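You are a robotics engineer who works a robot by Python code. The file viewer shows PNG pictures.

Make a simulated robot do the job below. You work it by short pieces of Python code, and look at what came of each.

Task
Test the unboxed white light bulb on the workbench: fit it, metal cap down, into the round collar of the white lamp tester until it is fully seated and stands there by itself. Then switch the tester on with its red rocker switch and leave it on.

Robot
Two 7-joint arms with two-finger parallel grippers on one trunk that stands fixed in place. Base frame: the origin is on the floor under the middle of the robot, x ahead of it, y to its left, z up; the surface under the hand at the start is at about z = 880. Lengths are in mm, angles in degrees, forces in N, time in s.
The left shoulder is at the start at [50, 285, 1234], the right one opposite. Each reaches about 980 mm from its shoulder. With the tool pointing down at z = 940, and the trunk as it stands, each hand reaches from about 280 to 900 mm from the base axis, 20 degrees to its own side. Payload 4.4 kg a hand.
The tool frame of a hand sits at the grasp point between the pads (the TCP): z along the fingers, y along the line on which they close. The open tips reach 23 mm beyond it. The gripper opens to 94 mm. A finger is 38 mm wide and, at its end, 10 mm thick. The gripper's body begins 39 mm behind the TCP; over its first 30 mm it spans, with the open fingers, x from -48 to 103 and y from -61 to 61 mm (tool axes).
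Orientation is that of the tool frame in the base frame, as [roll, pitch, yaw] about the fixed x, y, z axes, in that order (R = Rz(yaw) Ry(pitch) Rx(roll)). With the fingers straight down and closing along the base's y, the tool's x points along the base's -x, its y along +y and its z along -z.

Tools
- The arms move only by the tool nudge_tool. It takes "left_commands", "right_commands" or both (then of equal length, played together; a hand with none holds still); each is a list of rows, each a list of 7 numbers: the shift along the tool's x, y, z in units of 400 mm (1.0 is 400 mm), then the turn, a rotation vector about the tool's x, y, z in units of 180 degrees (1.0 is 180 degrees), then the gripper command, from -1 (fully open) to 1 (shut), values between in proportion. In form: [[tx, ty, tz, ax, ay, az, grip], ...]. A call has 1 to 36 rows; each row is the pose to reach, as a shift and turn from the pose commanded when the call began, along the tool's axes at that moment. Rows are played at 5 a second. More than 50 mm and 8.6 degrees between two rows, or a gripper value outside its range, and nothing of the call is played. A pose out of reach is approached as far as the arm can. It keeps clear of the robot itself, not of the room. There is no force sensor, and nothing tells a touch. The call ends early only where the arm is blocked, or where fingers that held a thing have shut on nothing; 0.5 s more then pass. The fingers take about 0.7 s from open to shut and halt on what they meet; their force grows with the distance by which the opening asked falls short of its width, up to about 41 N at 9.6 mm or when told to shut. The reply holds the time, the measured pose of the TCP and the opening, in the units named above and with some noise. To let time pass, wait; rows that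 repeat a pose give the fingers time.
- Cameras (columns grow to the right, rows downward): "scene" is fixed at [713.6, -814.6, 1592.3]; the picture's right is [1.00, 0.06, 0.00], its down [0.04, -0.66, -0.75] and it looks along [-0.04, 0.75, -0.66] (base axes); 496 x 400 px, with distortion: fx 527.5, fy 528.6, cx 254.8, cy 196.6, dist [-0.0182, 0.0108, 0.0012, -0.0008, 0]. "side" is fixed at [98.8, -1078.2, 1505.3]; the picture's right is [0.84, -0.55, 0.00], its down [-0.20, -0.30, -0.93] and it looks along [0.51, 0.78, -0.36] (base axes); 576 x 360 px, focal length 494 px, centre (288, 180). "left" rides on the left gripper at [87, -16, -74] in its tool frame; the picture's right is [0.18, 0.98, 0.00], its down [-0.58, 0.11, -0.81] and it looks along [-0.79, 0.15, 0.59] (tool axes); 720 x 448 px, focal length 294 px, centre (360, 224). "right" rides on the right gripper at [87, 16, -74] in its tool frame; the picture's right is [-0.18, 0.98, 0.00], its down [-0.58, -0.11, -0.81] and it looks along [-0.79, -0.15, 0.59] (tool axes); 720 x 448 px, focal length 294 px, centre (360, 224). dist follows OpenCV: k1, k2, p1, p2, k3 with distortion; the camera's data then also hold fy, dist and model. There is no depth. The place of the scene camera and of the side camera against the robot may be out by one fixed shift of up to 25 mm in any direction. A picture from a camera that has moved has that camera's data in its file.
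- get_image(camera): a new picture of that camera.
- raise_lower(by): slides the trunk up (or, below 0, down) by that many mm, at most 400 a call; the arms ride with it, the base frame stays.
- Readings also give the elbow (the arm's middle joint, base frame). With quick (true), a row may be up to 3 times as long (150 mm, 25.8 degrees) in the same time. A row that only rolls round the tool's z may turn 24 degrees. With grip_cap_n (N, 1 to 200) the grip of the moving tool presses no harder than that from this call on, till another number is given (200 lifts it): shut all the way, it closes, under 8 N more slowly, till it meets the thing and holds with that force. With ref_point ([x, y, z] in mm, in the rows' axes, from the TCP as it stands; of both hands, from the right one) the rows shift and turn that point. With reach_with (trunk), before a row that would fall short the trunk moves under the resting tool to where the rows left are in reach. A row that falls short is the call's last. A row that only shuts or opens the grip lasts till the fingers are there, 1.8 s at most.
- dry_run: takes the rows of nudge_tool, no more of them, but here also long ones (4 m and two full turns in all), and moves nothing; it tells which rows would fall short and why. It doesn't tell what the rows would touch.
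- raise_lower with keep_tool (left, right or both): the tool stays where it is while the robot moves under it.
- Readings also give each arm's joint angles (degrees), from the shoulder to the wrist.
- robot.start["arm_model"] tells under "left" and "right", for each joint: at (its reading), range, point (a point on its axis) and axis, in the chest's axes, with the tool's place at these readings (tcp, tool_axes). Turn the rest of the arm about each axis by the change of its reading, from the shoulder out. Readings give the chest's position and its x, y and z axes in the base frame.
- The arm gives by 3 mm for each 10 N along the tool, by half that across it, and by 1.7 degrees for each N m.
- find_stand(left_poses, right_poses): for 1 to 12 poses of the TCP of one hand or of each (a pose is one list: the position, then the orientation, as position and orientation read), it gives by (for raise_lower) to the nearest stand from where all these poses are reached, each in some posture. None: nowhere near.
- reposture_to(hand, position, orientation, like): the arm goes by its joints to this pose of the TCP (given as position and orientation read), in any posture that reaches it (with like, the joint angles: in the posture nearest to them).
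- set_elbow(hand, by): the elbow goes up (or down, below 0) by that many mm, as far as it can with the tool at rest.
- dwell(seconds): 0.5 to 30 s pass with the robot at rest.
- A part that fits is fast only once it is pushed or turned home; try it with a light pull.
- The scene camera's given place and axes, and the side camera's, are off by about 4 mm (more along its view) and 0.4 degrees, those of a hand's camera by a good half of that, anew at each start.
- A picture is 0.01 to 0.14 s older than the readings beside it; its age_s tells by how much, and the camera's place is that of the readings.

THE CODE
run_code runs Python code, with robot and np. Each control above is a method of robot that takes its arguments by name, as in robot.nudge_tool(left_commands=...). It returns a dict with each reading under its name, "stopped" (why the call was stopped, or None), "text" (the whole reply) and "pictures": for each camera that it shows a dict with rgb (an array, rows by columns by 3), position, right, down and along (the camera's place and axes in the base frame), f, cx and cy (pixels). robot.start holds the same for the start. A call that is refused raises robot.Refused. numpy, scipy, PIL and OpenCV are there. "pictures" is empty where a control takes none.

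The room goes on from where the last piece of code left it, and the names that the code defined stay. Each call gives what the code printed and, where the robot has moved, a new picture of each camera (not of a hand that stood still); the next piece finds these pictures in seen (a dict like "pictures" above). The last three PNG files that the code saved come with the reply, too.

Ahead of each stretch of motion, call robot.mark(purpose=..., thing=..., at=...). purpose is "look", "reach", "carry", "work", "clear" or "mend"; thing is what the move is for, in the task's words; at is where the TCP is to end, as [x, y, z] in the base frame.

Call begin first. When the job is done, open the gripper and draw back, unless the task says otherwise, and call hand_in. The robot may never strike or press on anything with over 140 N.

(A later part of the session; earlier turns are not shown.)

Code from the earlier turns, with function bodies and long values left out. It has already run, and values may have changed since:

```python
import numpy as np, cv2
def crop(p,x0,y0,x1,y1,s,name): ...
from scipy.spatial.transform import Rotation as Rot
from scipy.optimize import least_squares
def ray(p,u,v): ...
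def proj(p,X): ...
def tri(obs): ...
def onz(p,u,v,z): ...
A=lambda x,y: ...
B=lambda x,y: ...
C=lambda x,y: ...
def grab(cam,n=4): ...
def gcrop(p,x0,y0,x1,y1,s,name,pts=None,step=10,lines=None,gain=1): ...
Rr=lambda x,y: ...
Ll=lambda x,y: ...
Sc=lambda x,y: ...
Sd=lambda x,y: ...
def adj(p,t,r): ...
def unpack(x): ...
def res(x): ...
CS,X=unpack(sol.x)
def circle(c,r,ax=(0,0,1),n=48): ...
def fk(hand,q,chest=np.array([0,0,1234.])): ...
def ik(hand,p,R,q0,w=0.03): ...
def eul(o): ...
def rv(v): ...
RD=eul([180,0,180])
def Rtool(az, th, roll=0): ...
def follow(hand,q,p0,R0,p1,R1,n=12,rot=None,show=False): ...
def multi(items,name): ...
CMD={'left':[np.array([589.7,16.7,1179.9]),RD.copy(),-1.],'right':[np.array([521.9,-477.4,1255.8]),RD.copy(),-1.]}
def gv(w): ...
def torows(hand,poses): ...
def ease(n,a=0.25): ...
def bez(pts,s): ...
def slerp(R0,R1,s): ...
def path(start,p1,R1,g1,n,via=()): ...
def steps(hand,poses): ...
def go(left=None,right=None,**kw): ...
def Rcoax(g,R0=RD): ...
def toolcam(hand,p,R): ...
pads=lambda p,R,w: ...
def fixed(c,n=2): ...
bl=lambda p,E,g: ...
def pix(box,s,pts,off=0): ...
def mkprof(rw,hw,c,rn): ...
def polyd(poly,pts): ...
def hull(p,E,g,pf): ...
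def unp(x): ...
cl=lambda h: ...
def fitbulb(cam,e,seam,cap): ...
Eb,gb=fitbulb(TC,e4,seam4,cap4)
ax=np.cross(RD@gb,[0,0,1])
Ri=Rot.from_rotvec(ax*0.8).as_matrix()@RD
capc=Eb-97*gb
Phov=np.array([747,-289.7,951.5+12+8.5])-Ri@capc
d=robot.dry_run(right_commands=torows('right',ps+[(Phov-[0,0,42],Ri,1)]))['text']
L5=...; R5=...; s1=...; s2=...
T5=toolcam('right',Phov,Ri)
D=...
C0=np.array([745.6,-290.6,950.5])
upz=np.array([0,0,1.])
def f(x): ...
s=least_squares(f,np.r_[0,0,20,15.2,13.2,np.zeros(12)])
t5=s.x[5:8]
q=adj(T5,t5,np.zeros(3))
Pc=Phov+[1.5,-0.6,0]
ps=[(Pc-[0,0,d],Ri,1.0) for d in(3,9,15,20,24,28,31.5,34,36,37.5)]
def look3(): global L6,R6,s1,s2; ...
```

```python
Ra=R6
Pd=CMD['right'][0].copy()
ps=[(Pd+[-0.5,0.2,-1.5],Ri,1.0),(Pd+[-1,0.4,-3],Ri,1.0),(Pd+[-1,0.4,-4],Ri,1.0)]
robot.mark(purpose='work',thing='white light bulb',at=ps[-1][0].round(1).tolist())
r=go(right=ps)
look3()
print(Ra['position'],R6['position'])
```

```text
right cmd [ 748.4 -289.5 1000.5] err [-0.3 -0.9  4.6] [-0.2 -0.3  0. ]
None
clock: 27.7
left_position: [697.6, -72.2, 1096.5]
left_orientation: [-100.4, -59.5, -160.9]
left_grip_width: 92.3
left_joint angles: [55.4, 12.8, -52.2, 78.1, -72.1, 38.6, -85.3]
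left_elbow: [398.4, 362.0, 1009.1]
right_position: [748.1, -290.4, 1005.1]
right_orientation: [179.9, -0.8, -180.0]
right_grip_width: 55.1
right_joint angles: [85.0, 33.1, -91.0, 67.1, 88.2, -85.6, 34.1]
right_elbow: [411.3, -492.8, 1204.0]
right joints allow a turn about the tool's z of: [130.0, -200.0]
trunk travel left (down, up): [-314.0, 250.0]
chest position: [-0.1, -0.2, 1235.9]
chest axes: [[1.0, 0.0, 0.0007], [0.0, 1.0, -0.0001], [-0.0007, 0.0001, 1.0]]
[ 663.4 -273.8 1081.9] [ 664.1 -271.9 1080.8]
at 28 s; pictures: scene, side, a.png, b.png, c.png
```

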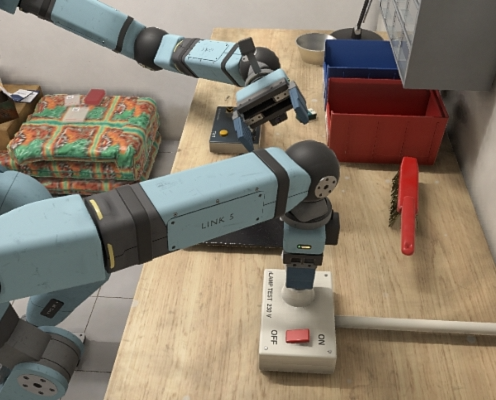

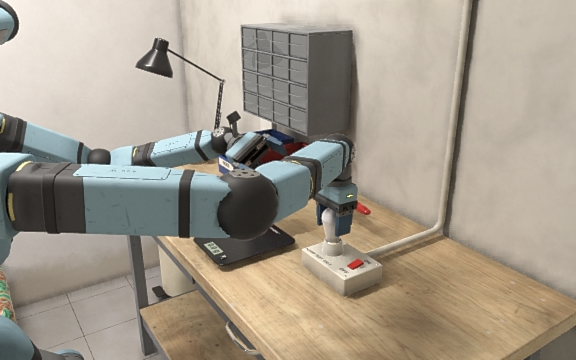

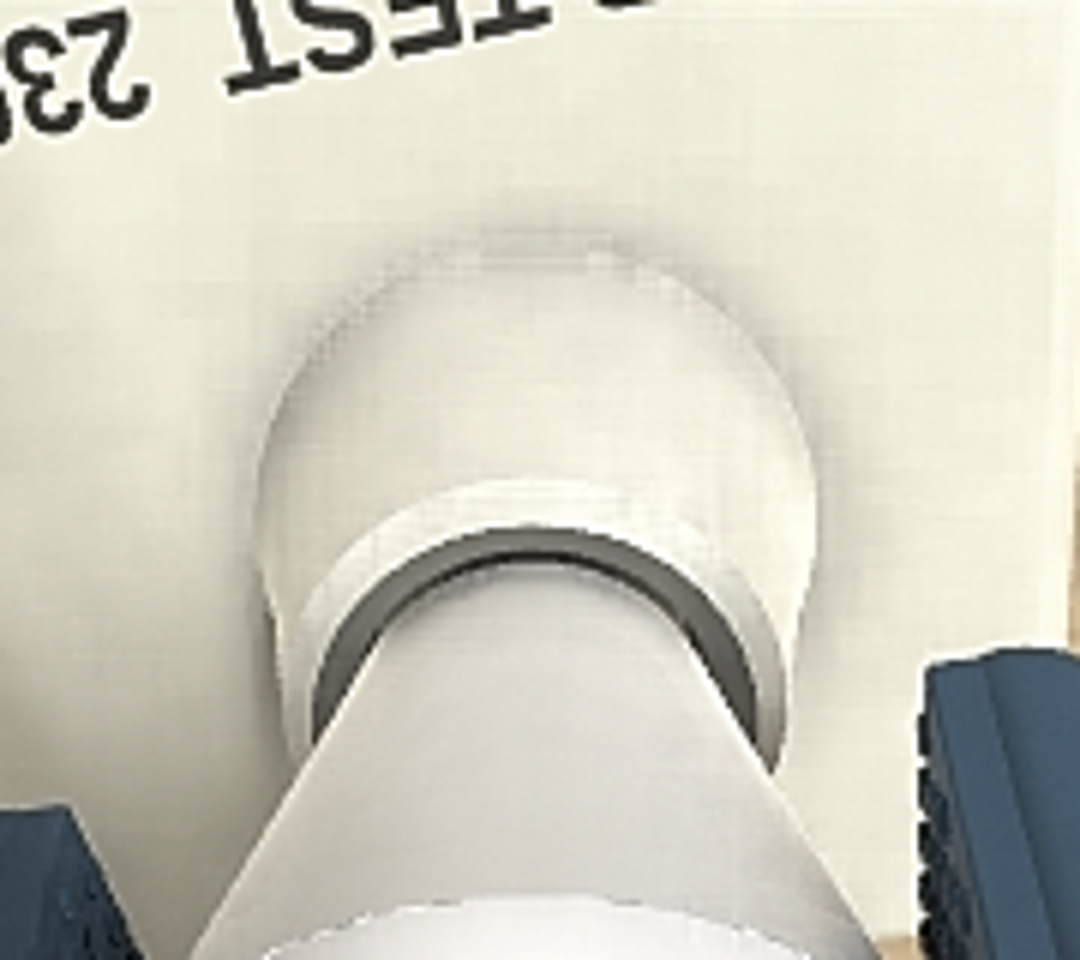

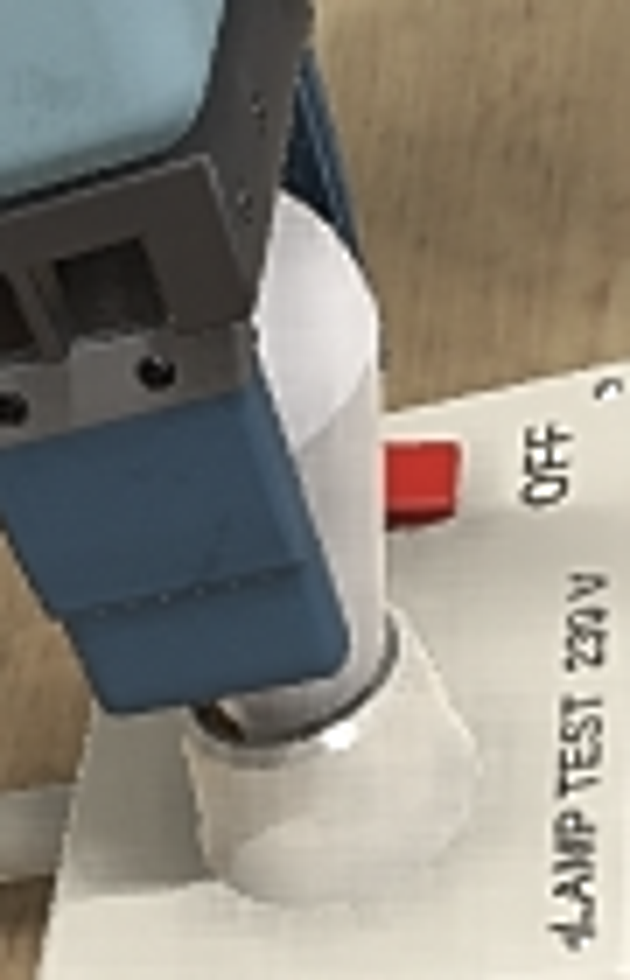

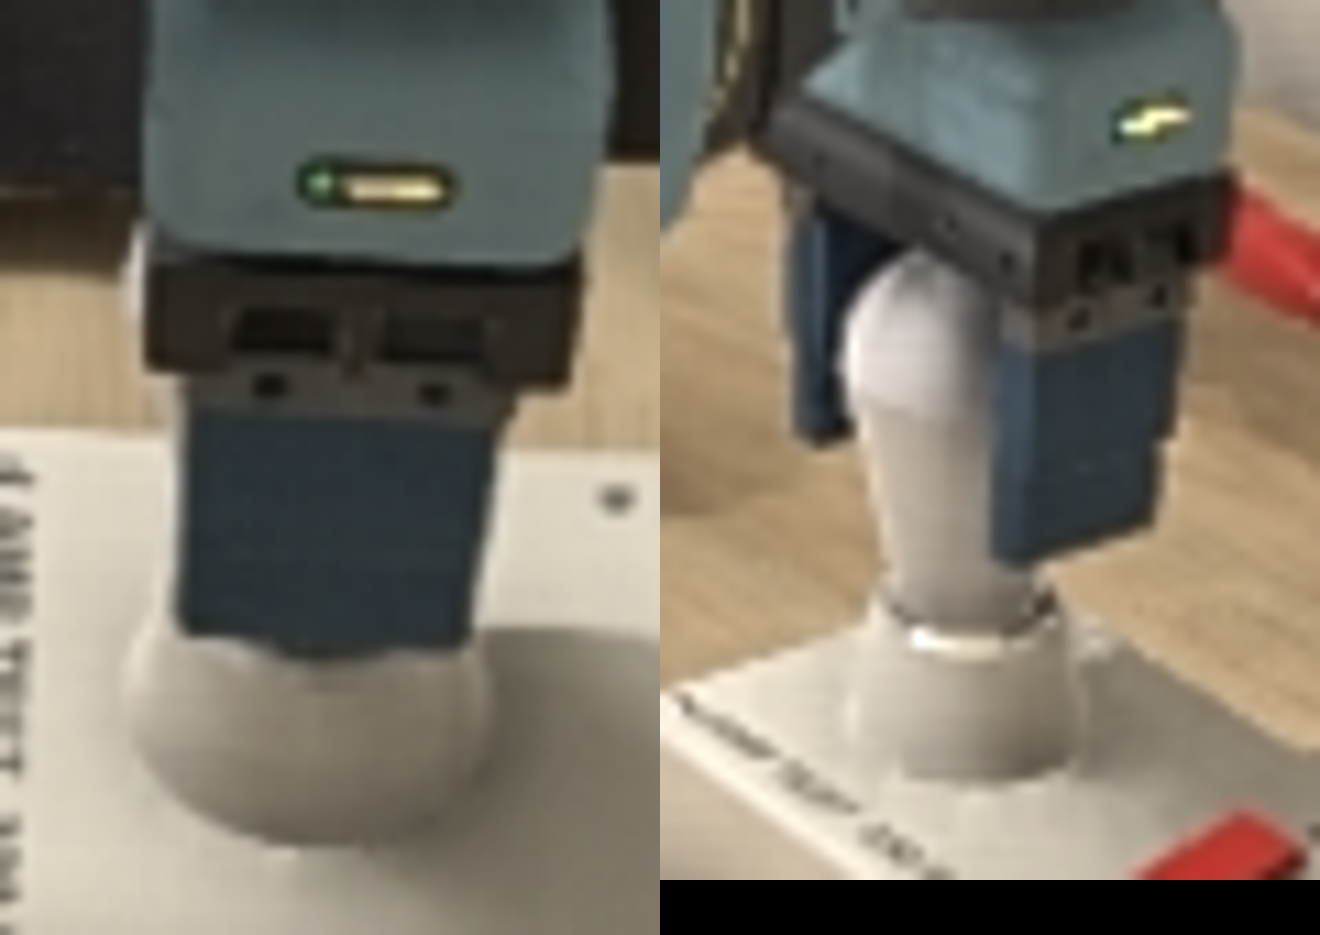

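```python
Rb=R6;Pe=CMD['right'][0].copy()
robot.mark(purpose='work',thing='white light bulb',at=[748.4,-289.5,1005])
r=go(right=[(Pe-[0,0,2],Ri,1.0),(Pe-[0,0,3.5],Ri,1.0)])
Rc=grab('right',2)
r=go(right=[(Pe+[0,0,1],Ri,1.0),(Pe+[0,0,4.5],Ri,1.0),(Pe+[0,0,6],Ri,1.0)])
Rd=grab('right',2)
multi([(q,(290,20,430,170),4,None) for q in(Rb,Rc,Rd)],'a.png')
def shift(a,b,box):
    x0,y0,x1,y1=box;A_=cv2.cvtColor(a['rgb'].astype(np.float32),cv2.COLOR_RGB2GRAY)[y0:y1,x0:x1];B_=cv2.cvtColor(b['rgb'].astype(np.float32),cv2.COLOR_RGB2GRAY)[y0:y1,x0:x1]
    M=np.eye(2,3,dtype=np.float32);cv2.findTransformECC(A_,B_,M,cv2.MOTION_TRANSLATION);return M[:,2].round(2)
for q in(Rb,Rc,Rd):print(shift(Ra,q,(160,35,225,80)),shift(Ra,q,(235,0,310,40)),shift(Ra,q,(190,80,250,150)),shift(Ra,q,(330,138,390,162)))
```

```text
right cmd [ 748.4 -289.5  997. ] err [-0.6 -0.7  7.9] [-0.3 -0.3  0. ]
None
clock: 28.3
left_position: [697.1, -72.1, 1096.7]
left_orientation: [-100.2, -59.5, -160.8]
left_grip_width: 92.3
left_joint angles: [55.4, 12.8, -52.2, 78.1, -72.1, 38.6, -85.2]
left_elbow: [398.4, 362.0, 1009.1]
right_position: [747.8, -290.2, 1004.9]
right_orientation: [180.0, -0.8, -180.0]
right_grip_width: 55.1
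right_joint angles: [85.6, 33.0, -92.2, 67.1, 88.9, -85.0, 34.1]
right_elbow: [413.3, -500.1, 1204.6]
right joints allow a turn about the tool's z of: [130.0, -200.0]
trunk travel left (down, up): [-314.0, 250.0]
chest position: [-0.6, 0.0, 1235.7]
chest axes: [[1.0, 0.0, 0.0013], [0.0, 1.0, -0.0003], [-0.0013, 0.0003, 1.0]]
right cmd [ 748.4 -289.5 1006.5] err [-0.6 -0.9 -1.4] [ 0.  -0.1  0.1]
None
clock: 29.1
left_position: [697.8, -71.6, 1095.5]
left_orientation: [-100.4, -59.6, -160.8]
left_grip_width: 92.3
left_joint angles: [55.4, 12.8, -52.2, 78.1, -72.1, 38.6, -85.2]
left_elbow: [396.8, 365.8, 1010.3]
right_position: [747.8, -290.4, 1005.1]
right_orientation: [179.7, -1.0, -179.9]
right_grip_width: 55.1
right_joint angles: [85.6, 33.2, -92.0, 67.3, 89.1, -85.3, 34.1]
right_elbow: [411.8, -495.7, 1205.7]
right joints allow a turn about the tool's z of: [130.0, -200.0]
trunk travel left (down, up): [-314.0, 250.0]
chest position: [-0.4, -1.0, 1234.3]
chest axes: [[1.0, 0.0, -0.0006], [0.0, 1.0, 0.0001], [0.0006, -0.0001, 1.0]]
[-0.92 -0.09] [-0.85 -0.2 ] [-0.6   0.05] [-1.25  0.04]
[-0.87  0.72] [-0.94  0.74] [-0.52  0.7 ] [-1.76  0.03]
[-0.58  1.7 ] [-0.7   1.82] [-0.41  1.58] [-2.36 -0.03]
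at 29 s; pictures: scene, side, a.png
```

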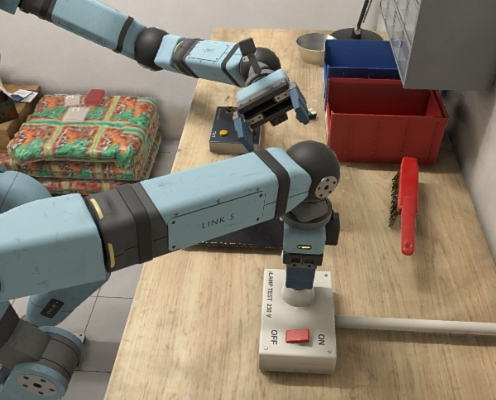

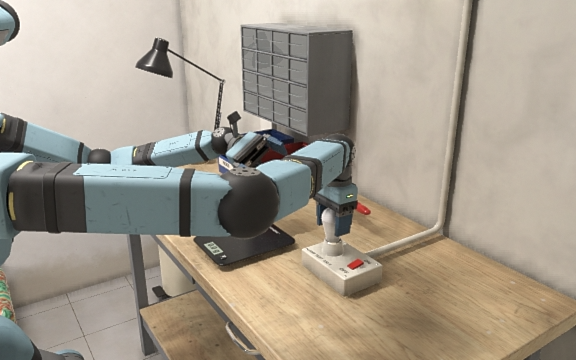

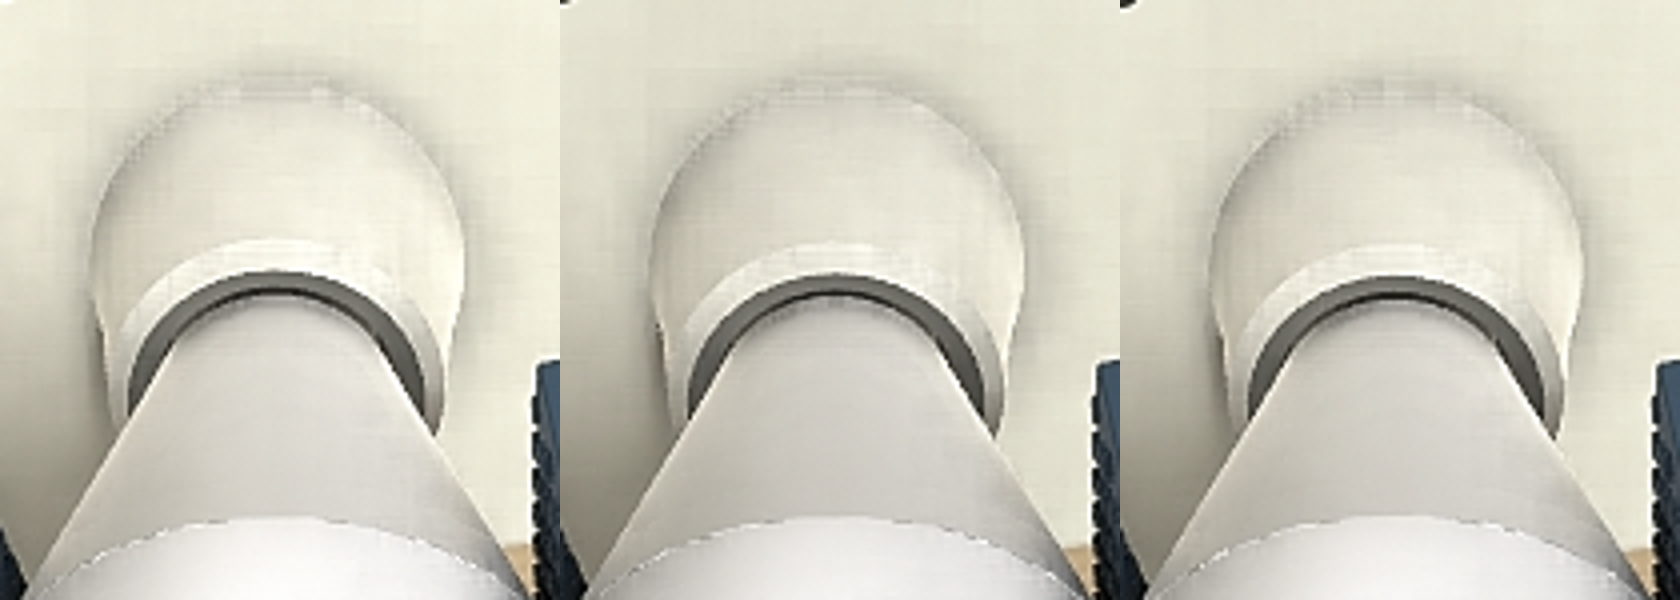

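```python
Pz=np.array([748.4,-289.5,1005.0]);Pu=Pz+[0,-3,66]
ps=[(Pz,Ri,1.0),(Pz,Ri,gv(80))]+path([Pz,Ri,gv(80)],Pu,Ri,gv(80),5)
robot.mark(purpose='clear',thing='white light bulb',at=Pu.tolist())
r=go(right=ps)
look3()
multi([(R5,(200,45,290,135),8,None),(Rd,(180,70,270,160),8,None)],'a.png')
```

```text
right cmd [ 748.4 -292.5 1071. ] err [-0.4  1.9  0.9] [ 0.  -0.1  0.1]
None
clock: 31.0
left_position: [698.5, -73.5, 1096.0]
left_orientation: [-100.4, -59.6, -160.8]
left_grip_width: 92.3
left_joint angles: [55.4, 12.8, -52.2, 78.1, -72.1, 38.6, -85.2]
left_elbow: [396.8, 365.8, 1010.3]
right_position: [748.0, -290.6, 1071.9]
right_orientation: [179.7, -1.0, -179.9]
right_grip_width: 79.8
right_joint angles: [90.5, 33.8, -91.0, 68.2, 91.5, -90.3, 34.3]
right_elbow: [410.2, -501.4, 1236.1]
right joints allow a turn about the tool's z of: [130.0, -200.0]
trunk travel left (down, up): [-314.0, 250.0]
chest position: [-0.9, -1.0, 1234.2]
chest axes: [[1.0, 0.0, 0.0], [0.0, 1.0, 0.0001], [0.0, -0.0001, 1.0]]
at 31 s; pictures: scene, right, side, b.png, c.png, a.png
```

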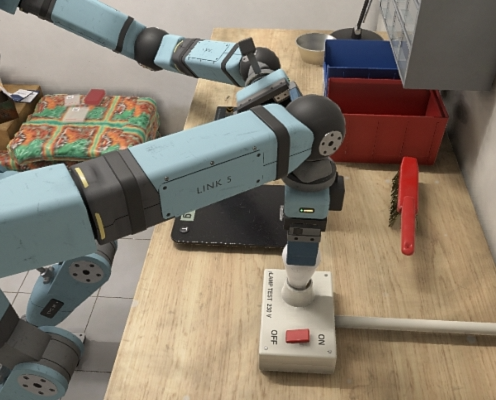

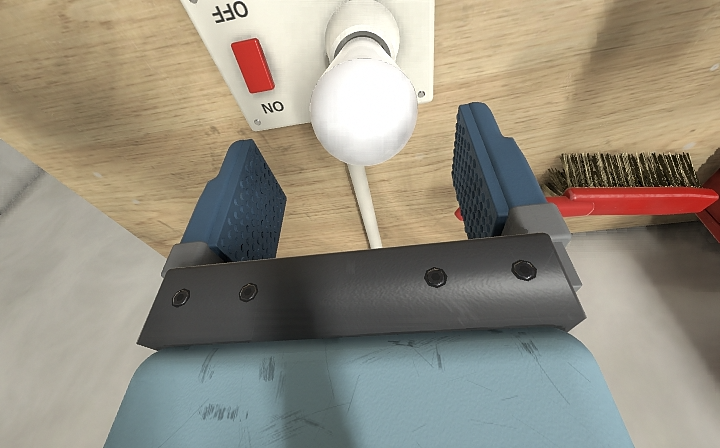

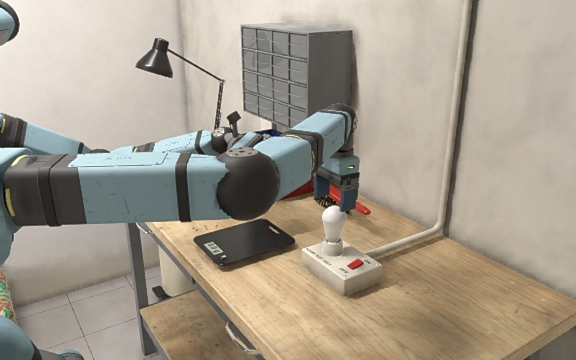

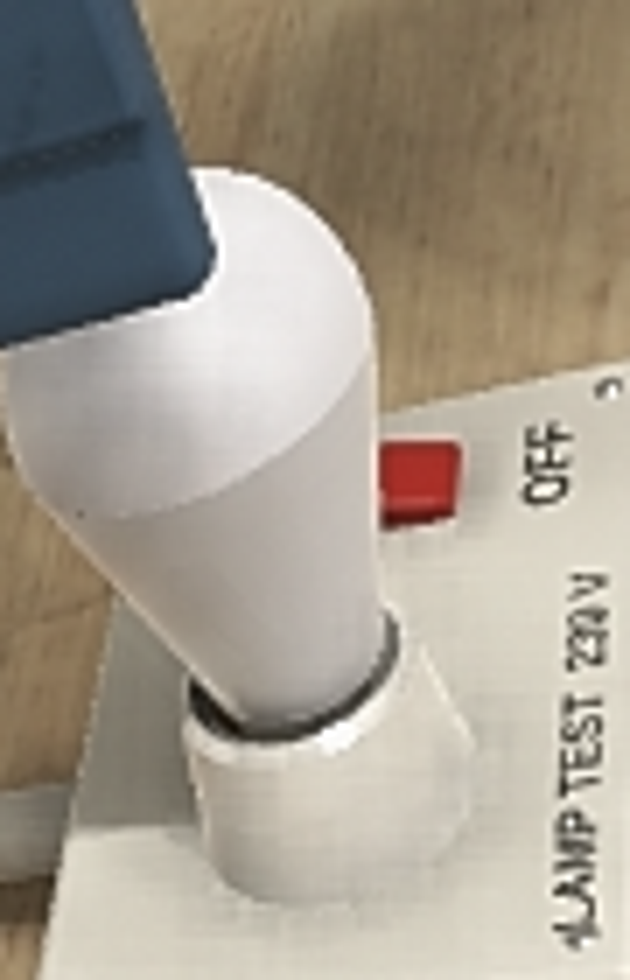

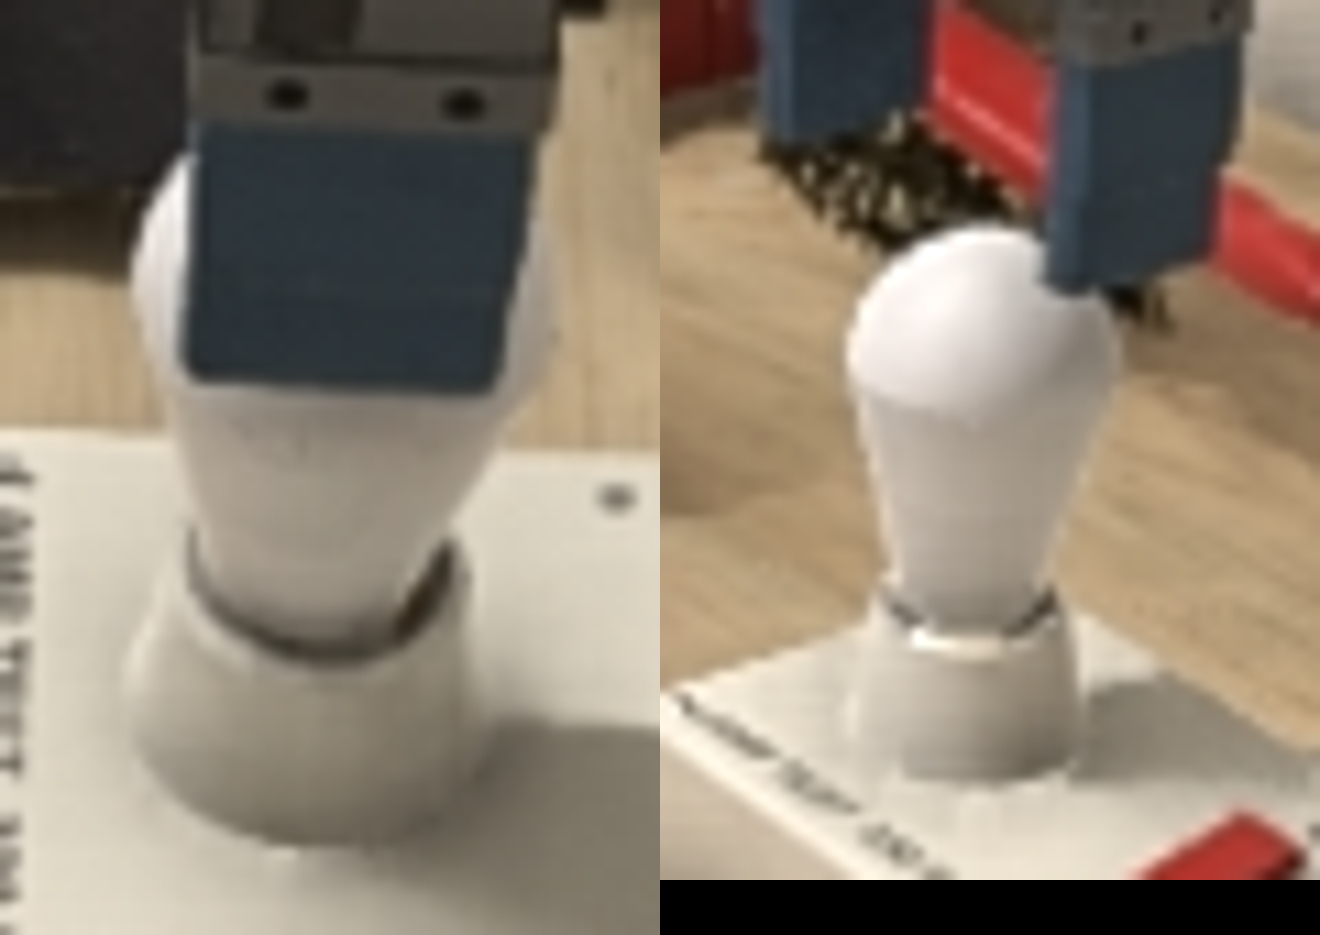

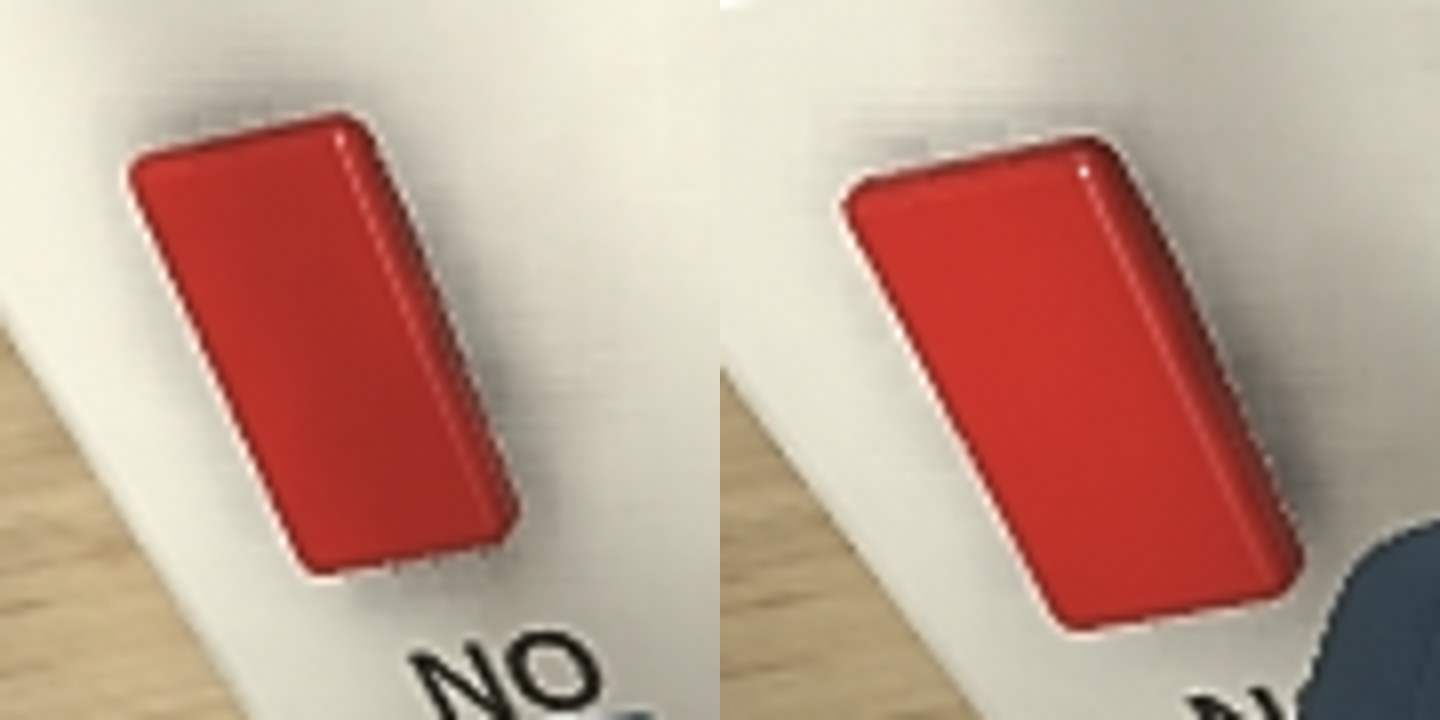

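```python
q=adj(T5,t5,np.zeros(3));scn=adj(CS['scene'],np.array([-.4,-1,1.3]),np.zeros(3))
for a,b in[((125,167),(503,806)),((306,580),(598,797)),((350,122),(504,761)),((500,545),(596,756))]:
    u=pix((200,45),8,[a])[0];print(tri([(q,*u),(scn,*Sc(*b)[1:])]))
Rs=rv([30,0,0])@rv([0,-15,0])@RD
cpt=np.array([18.5,-6.8,22.5])
Cs=np.array([756+2.0,-370+0.3,930.5])
Psw=Cs-Rs@cpt;Psh=Psw+[0,0,12]
print(Psw,Rs[:,2])
p0,R0,g0=CMD['right'];n=11
ps=[(bez([p0,p0+[0,-70,8],Psh+[0,-12,60],Psh],s),slerp(R0,Rs,min(1,s*1.15)),min(1,g0+(1-g0)*max(0,(s-.1)/.55))) for s in ease(n)]
def handpts(w):
    o=[]
    for xs,ys,zs in[((-19,19),(-w/2-14,-w/2),(-39,23)),((-19,19),(w/2,w/2+14),(-39,23)),((-48,103),(-61,61),(-110,-39))]:
        o.append(np.stack(np.meshgrid(*[np.linspace(*a,14) for a in(xs,ys,zs)]),-1).reshape(-1,3))
    return np.vstack(o)
def clr(p,R,w):
    W=p+handpts(w)@R.T
    return round(min((np.linalg.norm(W-[748,-290,z],axis=1)-r_).min() for z,r_ in[(1005,28),(980,22),(950,22)]))
print(steps('right',ps));gs=[g0,g0,g0]+[x[2] for x in ps]
print([clr(p,R,47*(1-gs[i])) for i,(p,R,_) in enumerate(ps)],[clr(p,R,47*(1-g_)) for p,R,g_ in ps],clr(Psw-[0,0,7],Rs,0))
print(robot.dry_run(right_commands=torows('right',ps+[(Psw-[0,0,8],Rs,1)]))['text'])
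```

```text
(array([ 728. , -379.5,  925.5]), [0.2, 0.2])
(array([ 760.7, -379.4,  933.2]), [0.8, 0.8])
(array([ 728.2, -360.4,  925.4]), [0.1, 0.1])
(array([ 760.7, -361.6,  932.5]), [0.4, 0.4])
[ 770.04619927 -377.07176897  956.86827839] [ 0.25881905  0.48296291 -0.8365163 ]
(np.float64(18.9), np.float64(4.5))
[27, 22, 18, 15, 11, 9, 14, 25, 37, 31, 28] [27, 22, 17, 16, 19, 26, 35, 39, 39, 31, 28] 23
every row is in reach
at 31 s; pictures: scene, side
```

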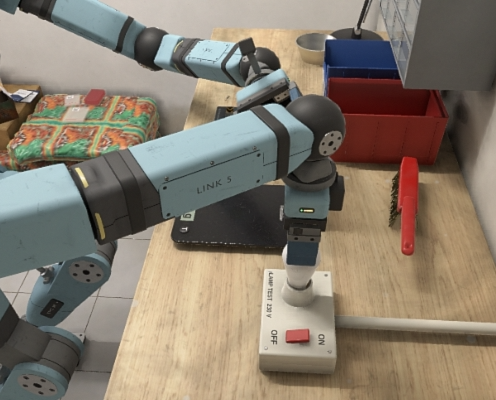

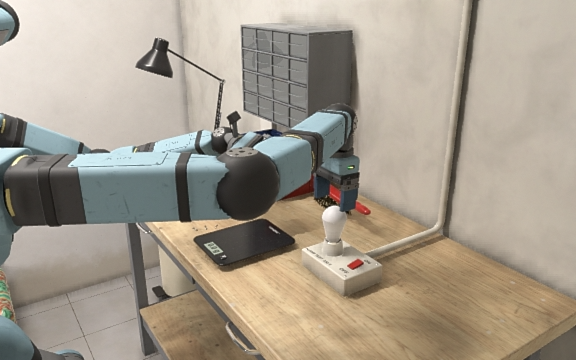

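```python
ps=[(bez([p0,p0+[0,-75,18],Psh+[0,-14,65],Psh],s),slerp(R0,Rs,min(1,s*1.1)),min(1,g0+(1-g0)*s/.6)) for s in ease(11)]
gs=[g0,g0,g0]+[x[2] for x in ps]
print([clr(p,R,47*(1-gs[i])) for i,(p,R,_) in enumerate(ps)],[clr(p,R,47*(1-g_)) for p,R,g_ in ps])
robot.mark(purpose='reach',thing='red rocker switch',at=Psw.round(1).tolist())
r=go(right=ps)
def looksw():
    global R7,s1,s2,L7
    R7=grab('right',2);s1=fixed('scene',2);s2=fixed('side',3);L7=grab('left',2)
    multi([(R7,(220,0,520,240),4,None)],'a.png')
    multi([(s1,(270,290,340,360),8,None),(s2,(330,225,390,285),9,None),(L7,(360,50,430,120),7,None)],'b.png')
looksw()
```

```text
[27, 24, 22, 21, 18, 17, 22, 30, 40, 31, 28] [26, 22, 22, 23, 27, 33, 37, 40, 40, 31, 28]
right cmd [ 770.  -377.1  968.9] err [-0.2 -0.1 -0.2] [-0.   0.3 -0.1]
None
clock: 33.6
left_position: [698.4, -73.3, 1096.1]
left_orientation: [-100.4, -59.6, -160.8]
left_grip_width: 92.3
left_joint angles: [55.4, 12.8, -52.2, 78.1, -72.1, 38.6, -85.2]
left_elbow: [396.8, 365.8, 1010.3]
right_position: [769.8, -377.2, 968.7]
right_orientation: [149.2, 12.7, 172.3]
right_grip_width: 20.9
right_joint angles: [72.6, 45.1, -77.9, 65.4, 104.0, -61.4, 16.1]
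right_elbow: [347.8, -570.0, 1147.4]
right joints allow a turn about the tool's z of: [160.0, -180.0]
trunk travel left (down, up): [-314.0, 250.0]
chest position: [-0.2, -0.1, 1233.2]
chest axes: [[1.0, 0.0, 0.0002], [0.0, 1.0, 0.0], [-0.0002, 0.0, 1.0]]
at 34 s; pictures: scene, right, side, a.png, b.png
```

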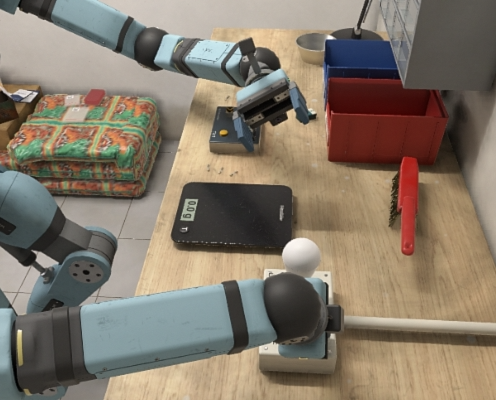

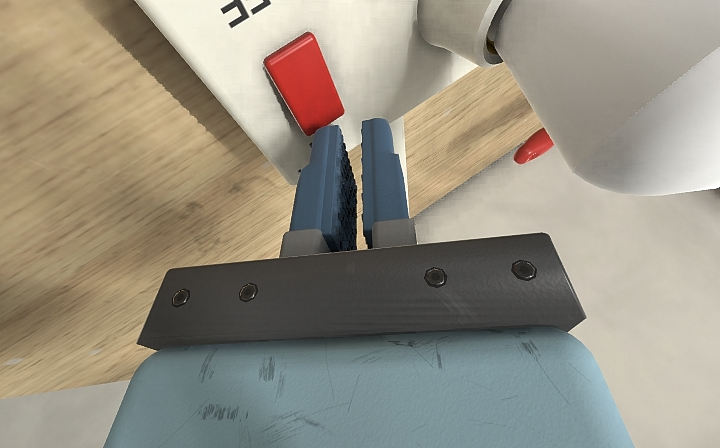

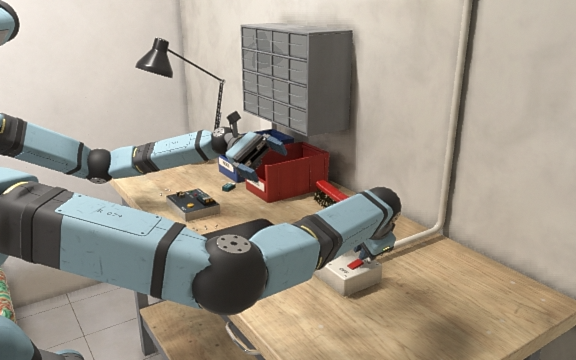

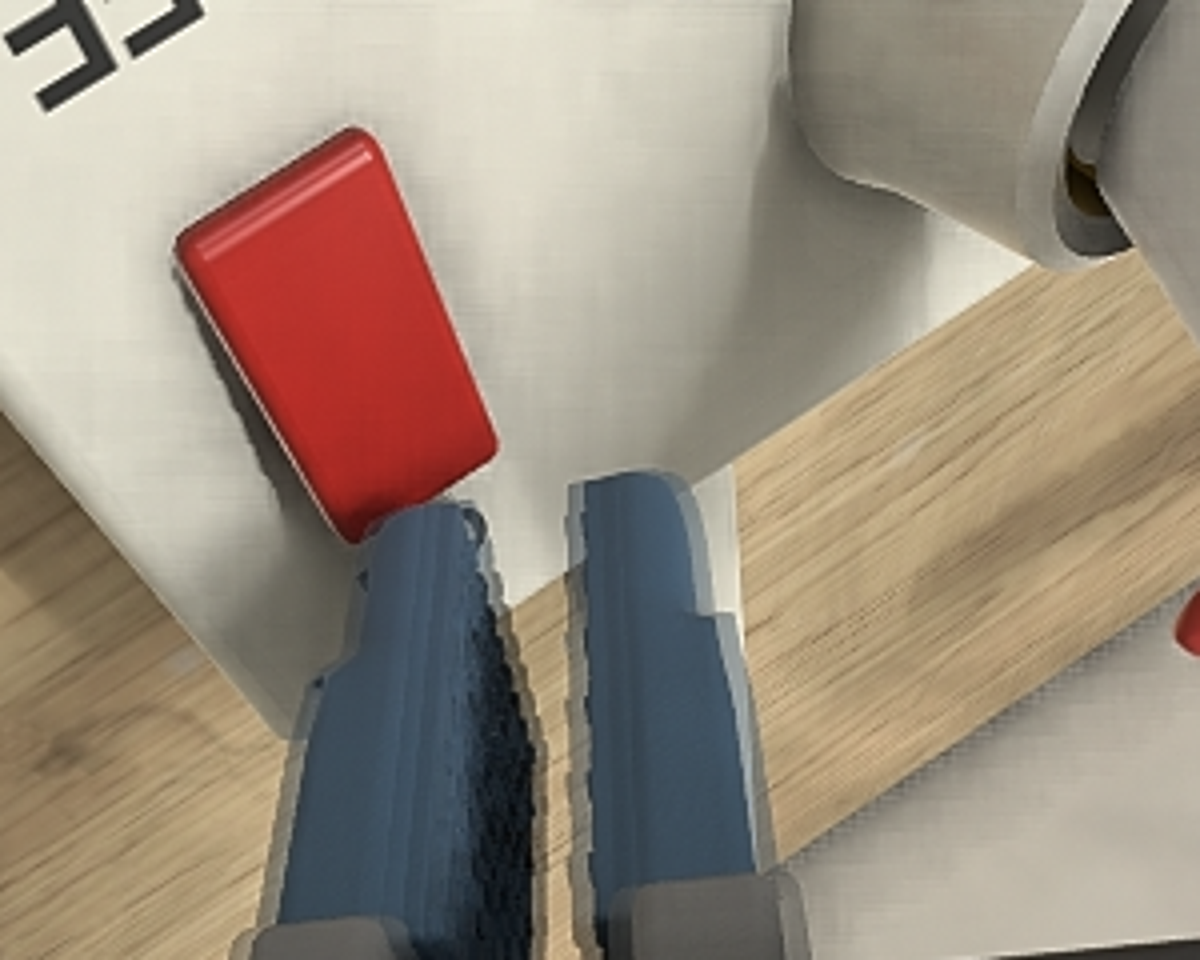

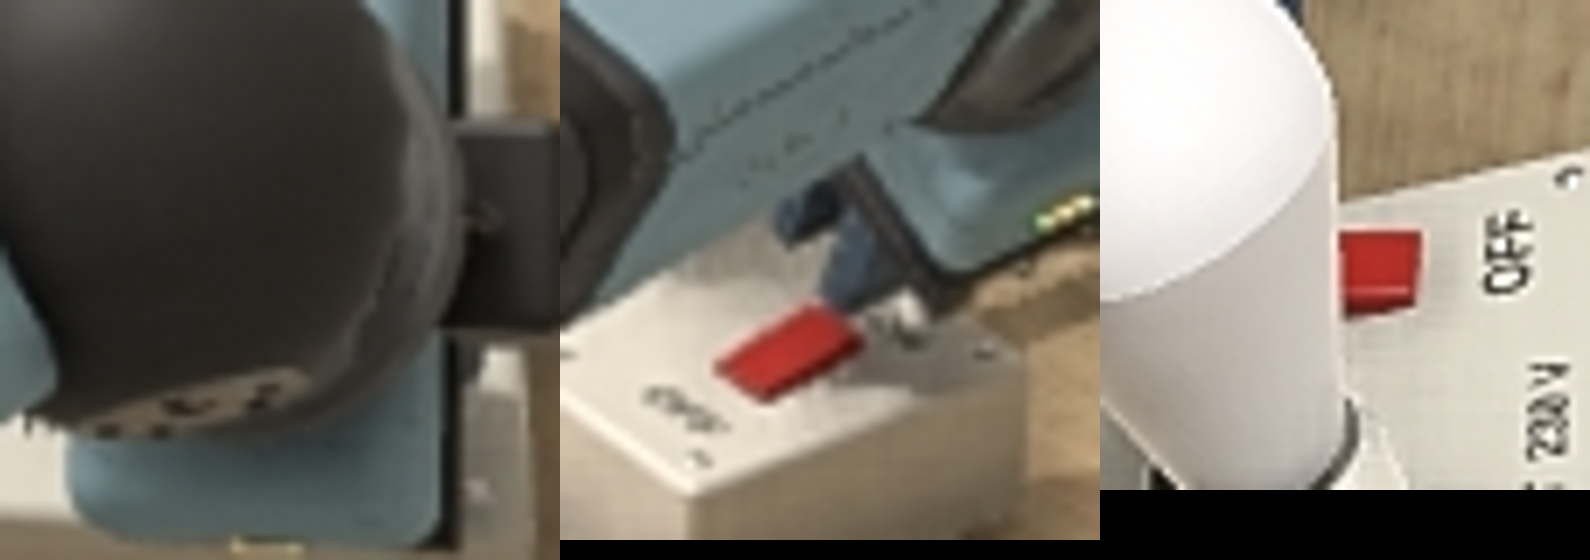

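```python
looksw()
T7=toolcam('right',Psh,Rs);T7['rgb']=R7['rgb']
c=pix((220,0),4,[(172,250),(372,130),(503,453),(348,552)])
Wc=np.array([[728,-379.7,925.5],[728,-360.5,925.5],[760.7,-360.5,933],[760.7,-379.7,933]])
s=least_squares(lambda t:np.r_[(proj(T7,Wc+t)-c).ravel(),(t-[2.5,.5,0])/2],np.zeros(3));print(s.x,s.fun.round(1))
tip=Psh+Rs@(cpt+[2,-.5,0]);print(tip-s.x)
multi([(T7,(220,0,520,240),4,[proj(T7,cl(Wc+s.x)),proj(T7,[tip,[tip[0],tip[1],931.5+s.x[2]]])])],'a.png')
```

```text
[ 3.2761386   0.83995403 -1.53538593] [ 0.4 -0.3 -0.9 -0.6 -0.2  0.8  0.8  0.5  0.4  0.2 -0.8]
[ 752.79200975 -370.71414769  943.33709819]
at 34 s; pictures: b.png, a.png
```

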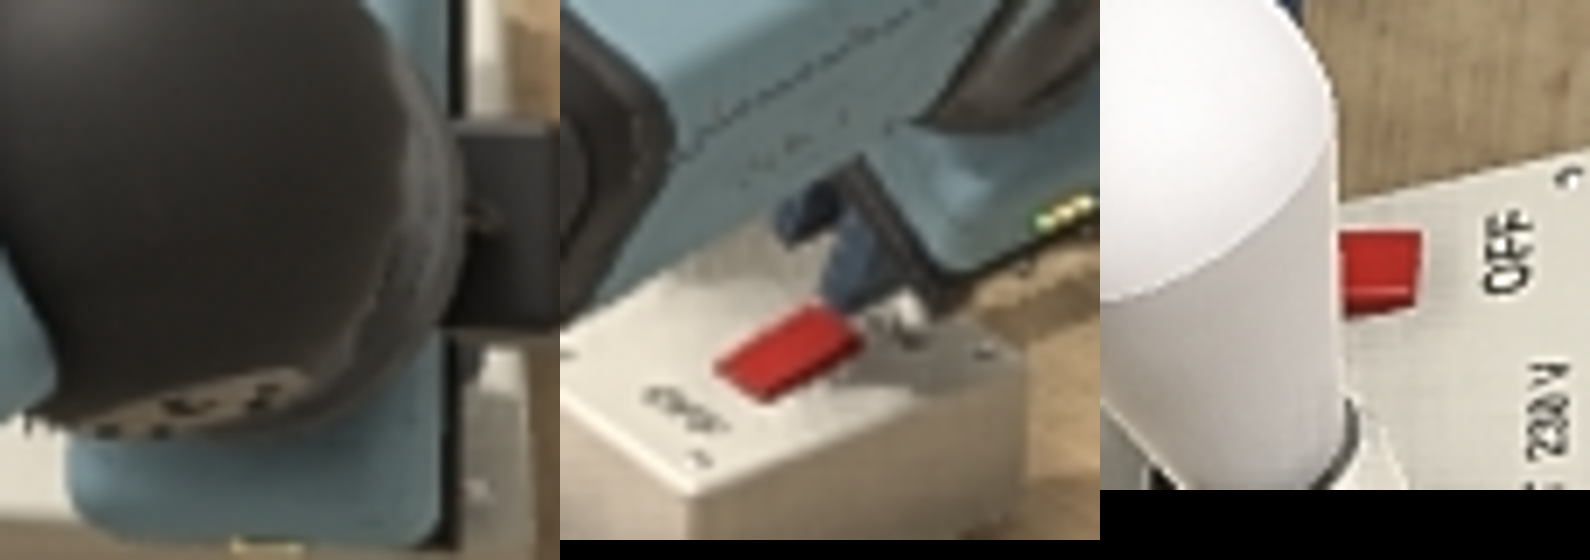

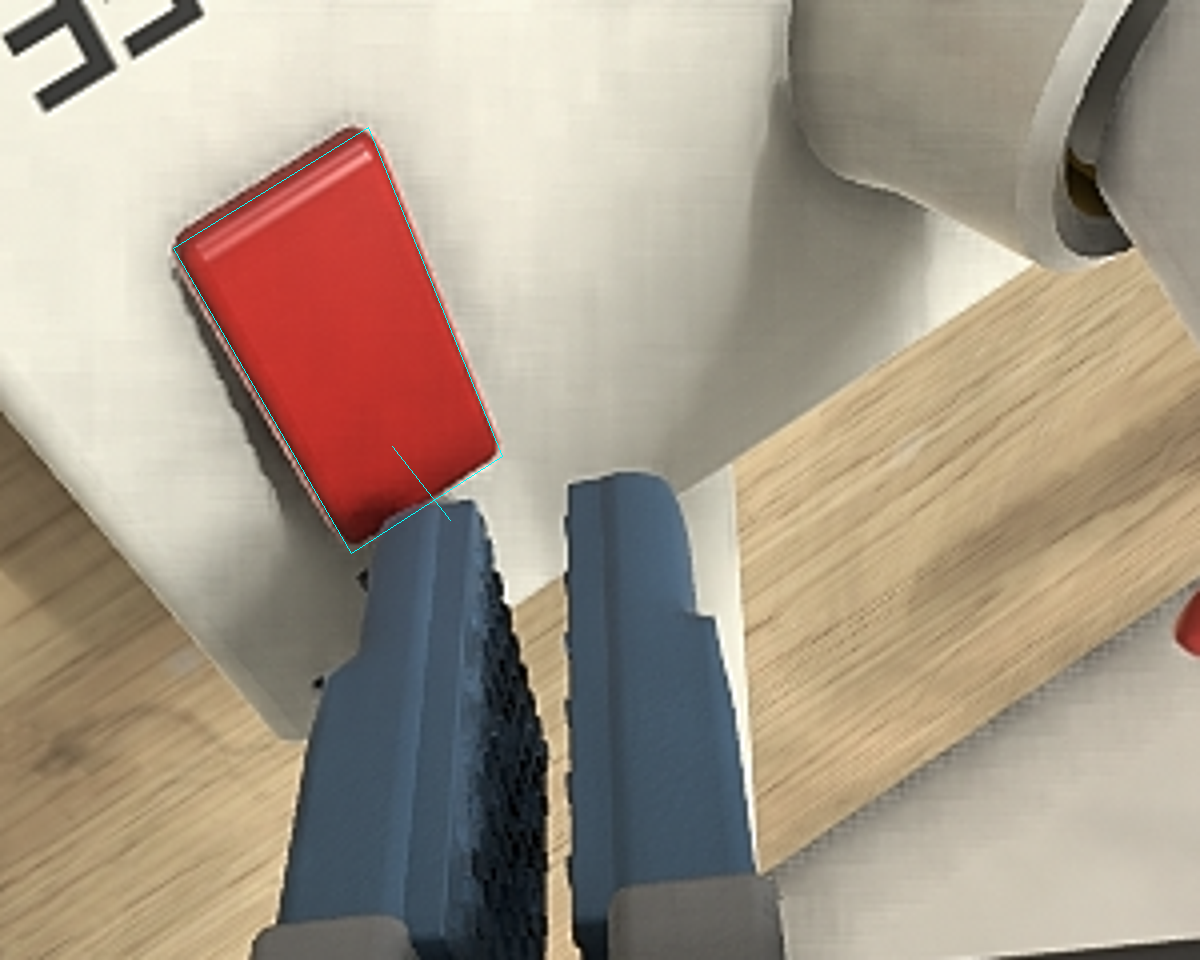

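```python
ps=[(Psh+[dx,0.5,-dz],Rs,1.0) for dx,dz in[(1.5,2.5),(2.5,6.5),(2.8,10),(2.8,13),(2.8,15.5),(2.8,17.5)]]
robot.mark(purpose='work',thing='red rocker switch',at=ps[-1][0].round(1).tolist())
r=go(right=ps)
looksw()
```

```text
right cmd [ 772.8 -376.6  951.4] err [-0.2  0.4  3.9] [ 0.1  0.  -0. ]
None
clock: 35.5
left_position: [696.9, -71.6, 1097.7]
left_orientation: [-100.2, -59.7, -161.0]
left_grip_width: 92.3
left_joint angles: [55.4, 12.8, -52.2, 78.1, -72.1, 38.6, -85.2]
left_elbow: [396.8, 365.8, 1010.3]
right_position: [772.6, -376.2, 955.3]
right_orientation: [149.0, 12.9, 172.3]
right_grip_width: 0.0
right_joint angles: [71.4, 44.2, -77.4, 63.7, 104.0, -60.7, 14.8]
right_elbow: [347.3, -565.1, 1135.6]
right joints allow a turn about the tool's z of: [160.0, -180.0]
trunk travel left (down, up): [-314.0, 250.0]
chest position: [-0.2, 0.9, 1234.8]
chest axes: [[1.0, 0.0, 0.0011], [0.0, 1.0, -0.0007], [-0.0011, 0.0007, 1.0]]
at 36 s; pictures: scene, right, side, a.png, b.png
```

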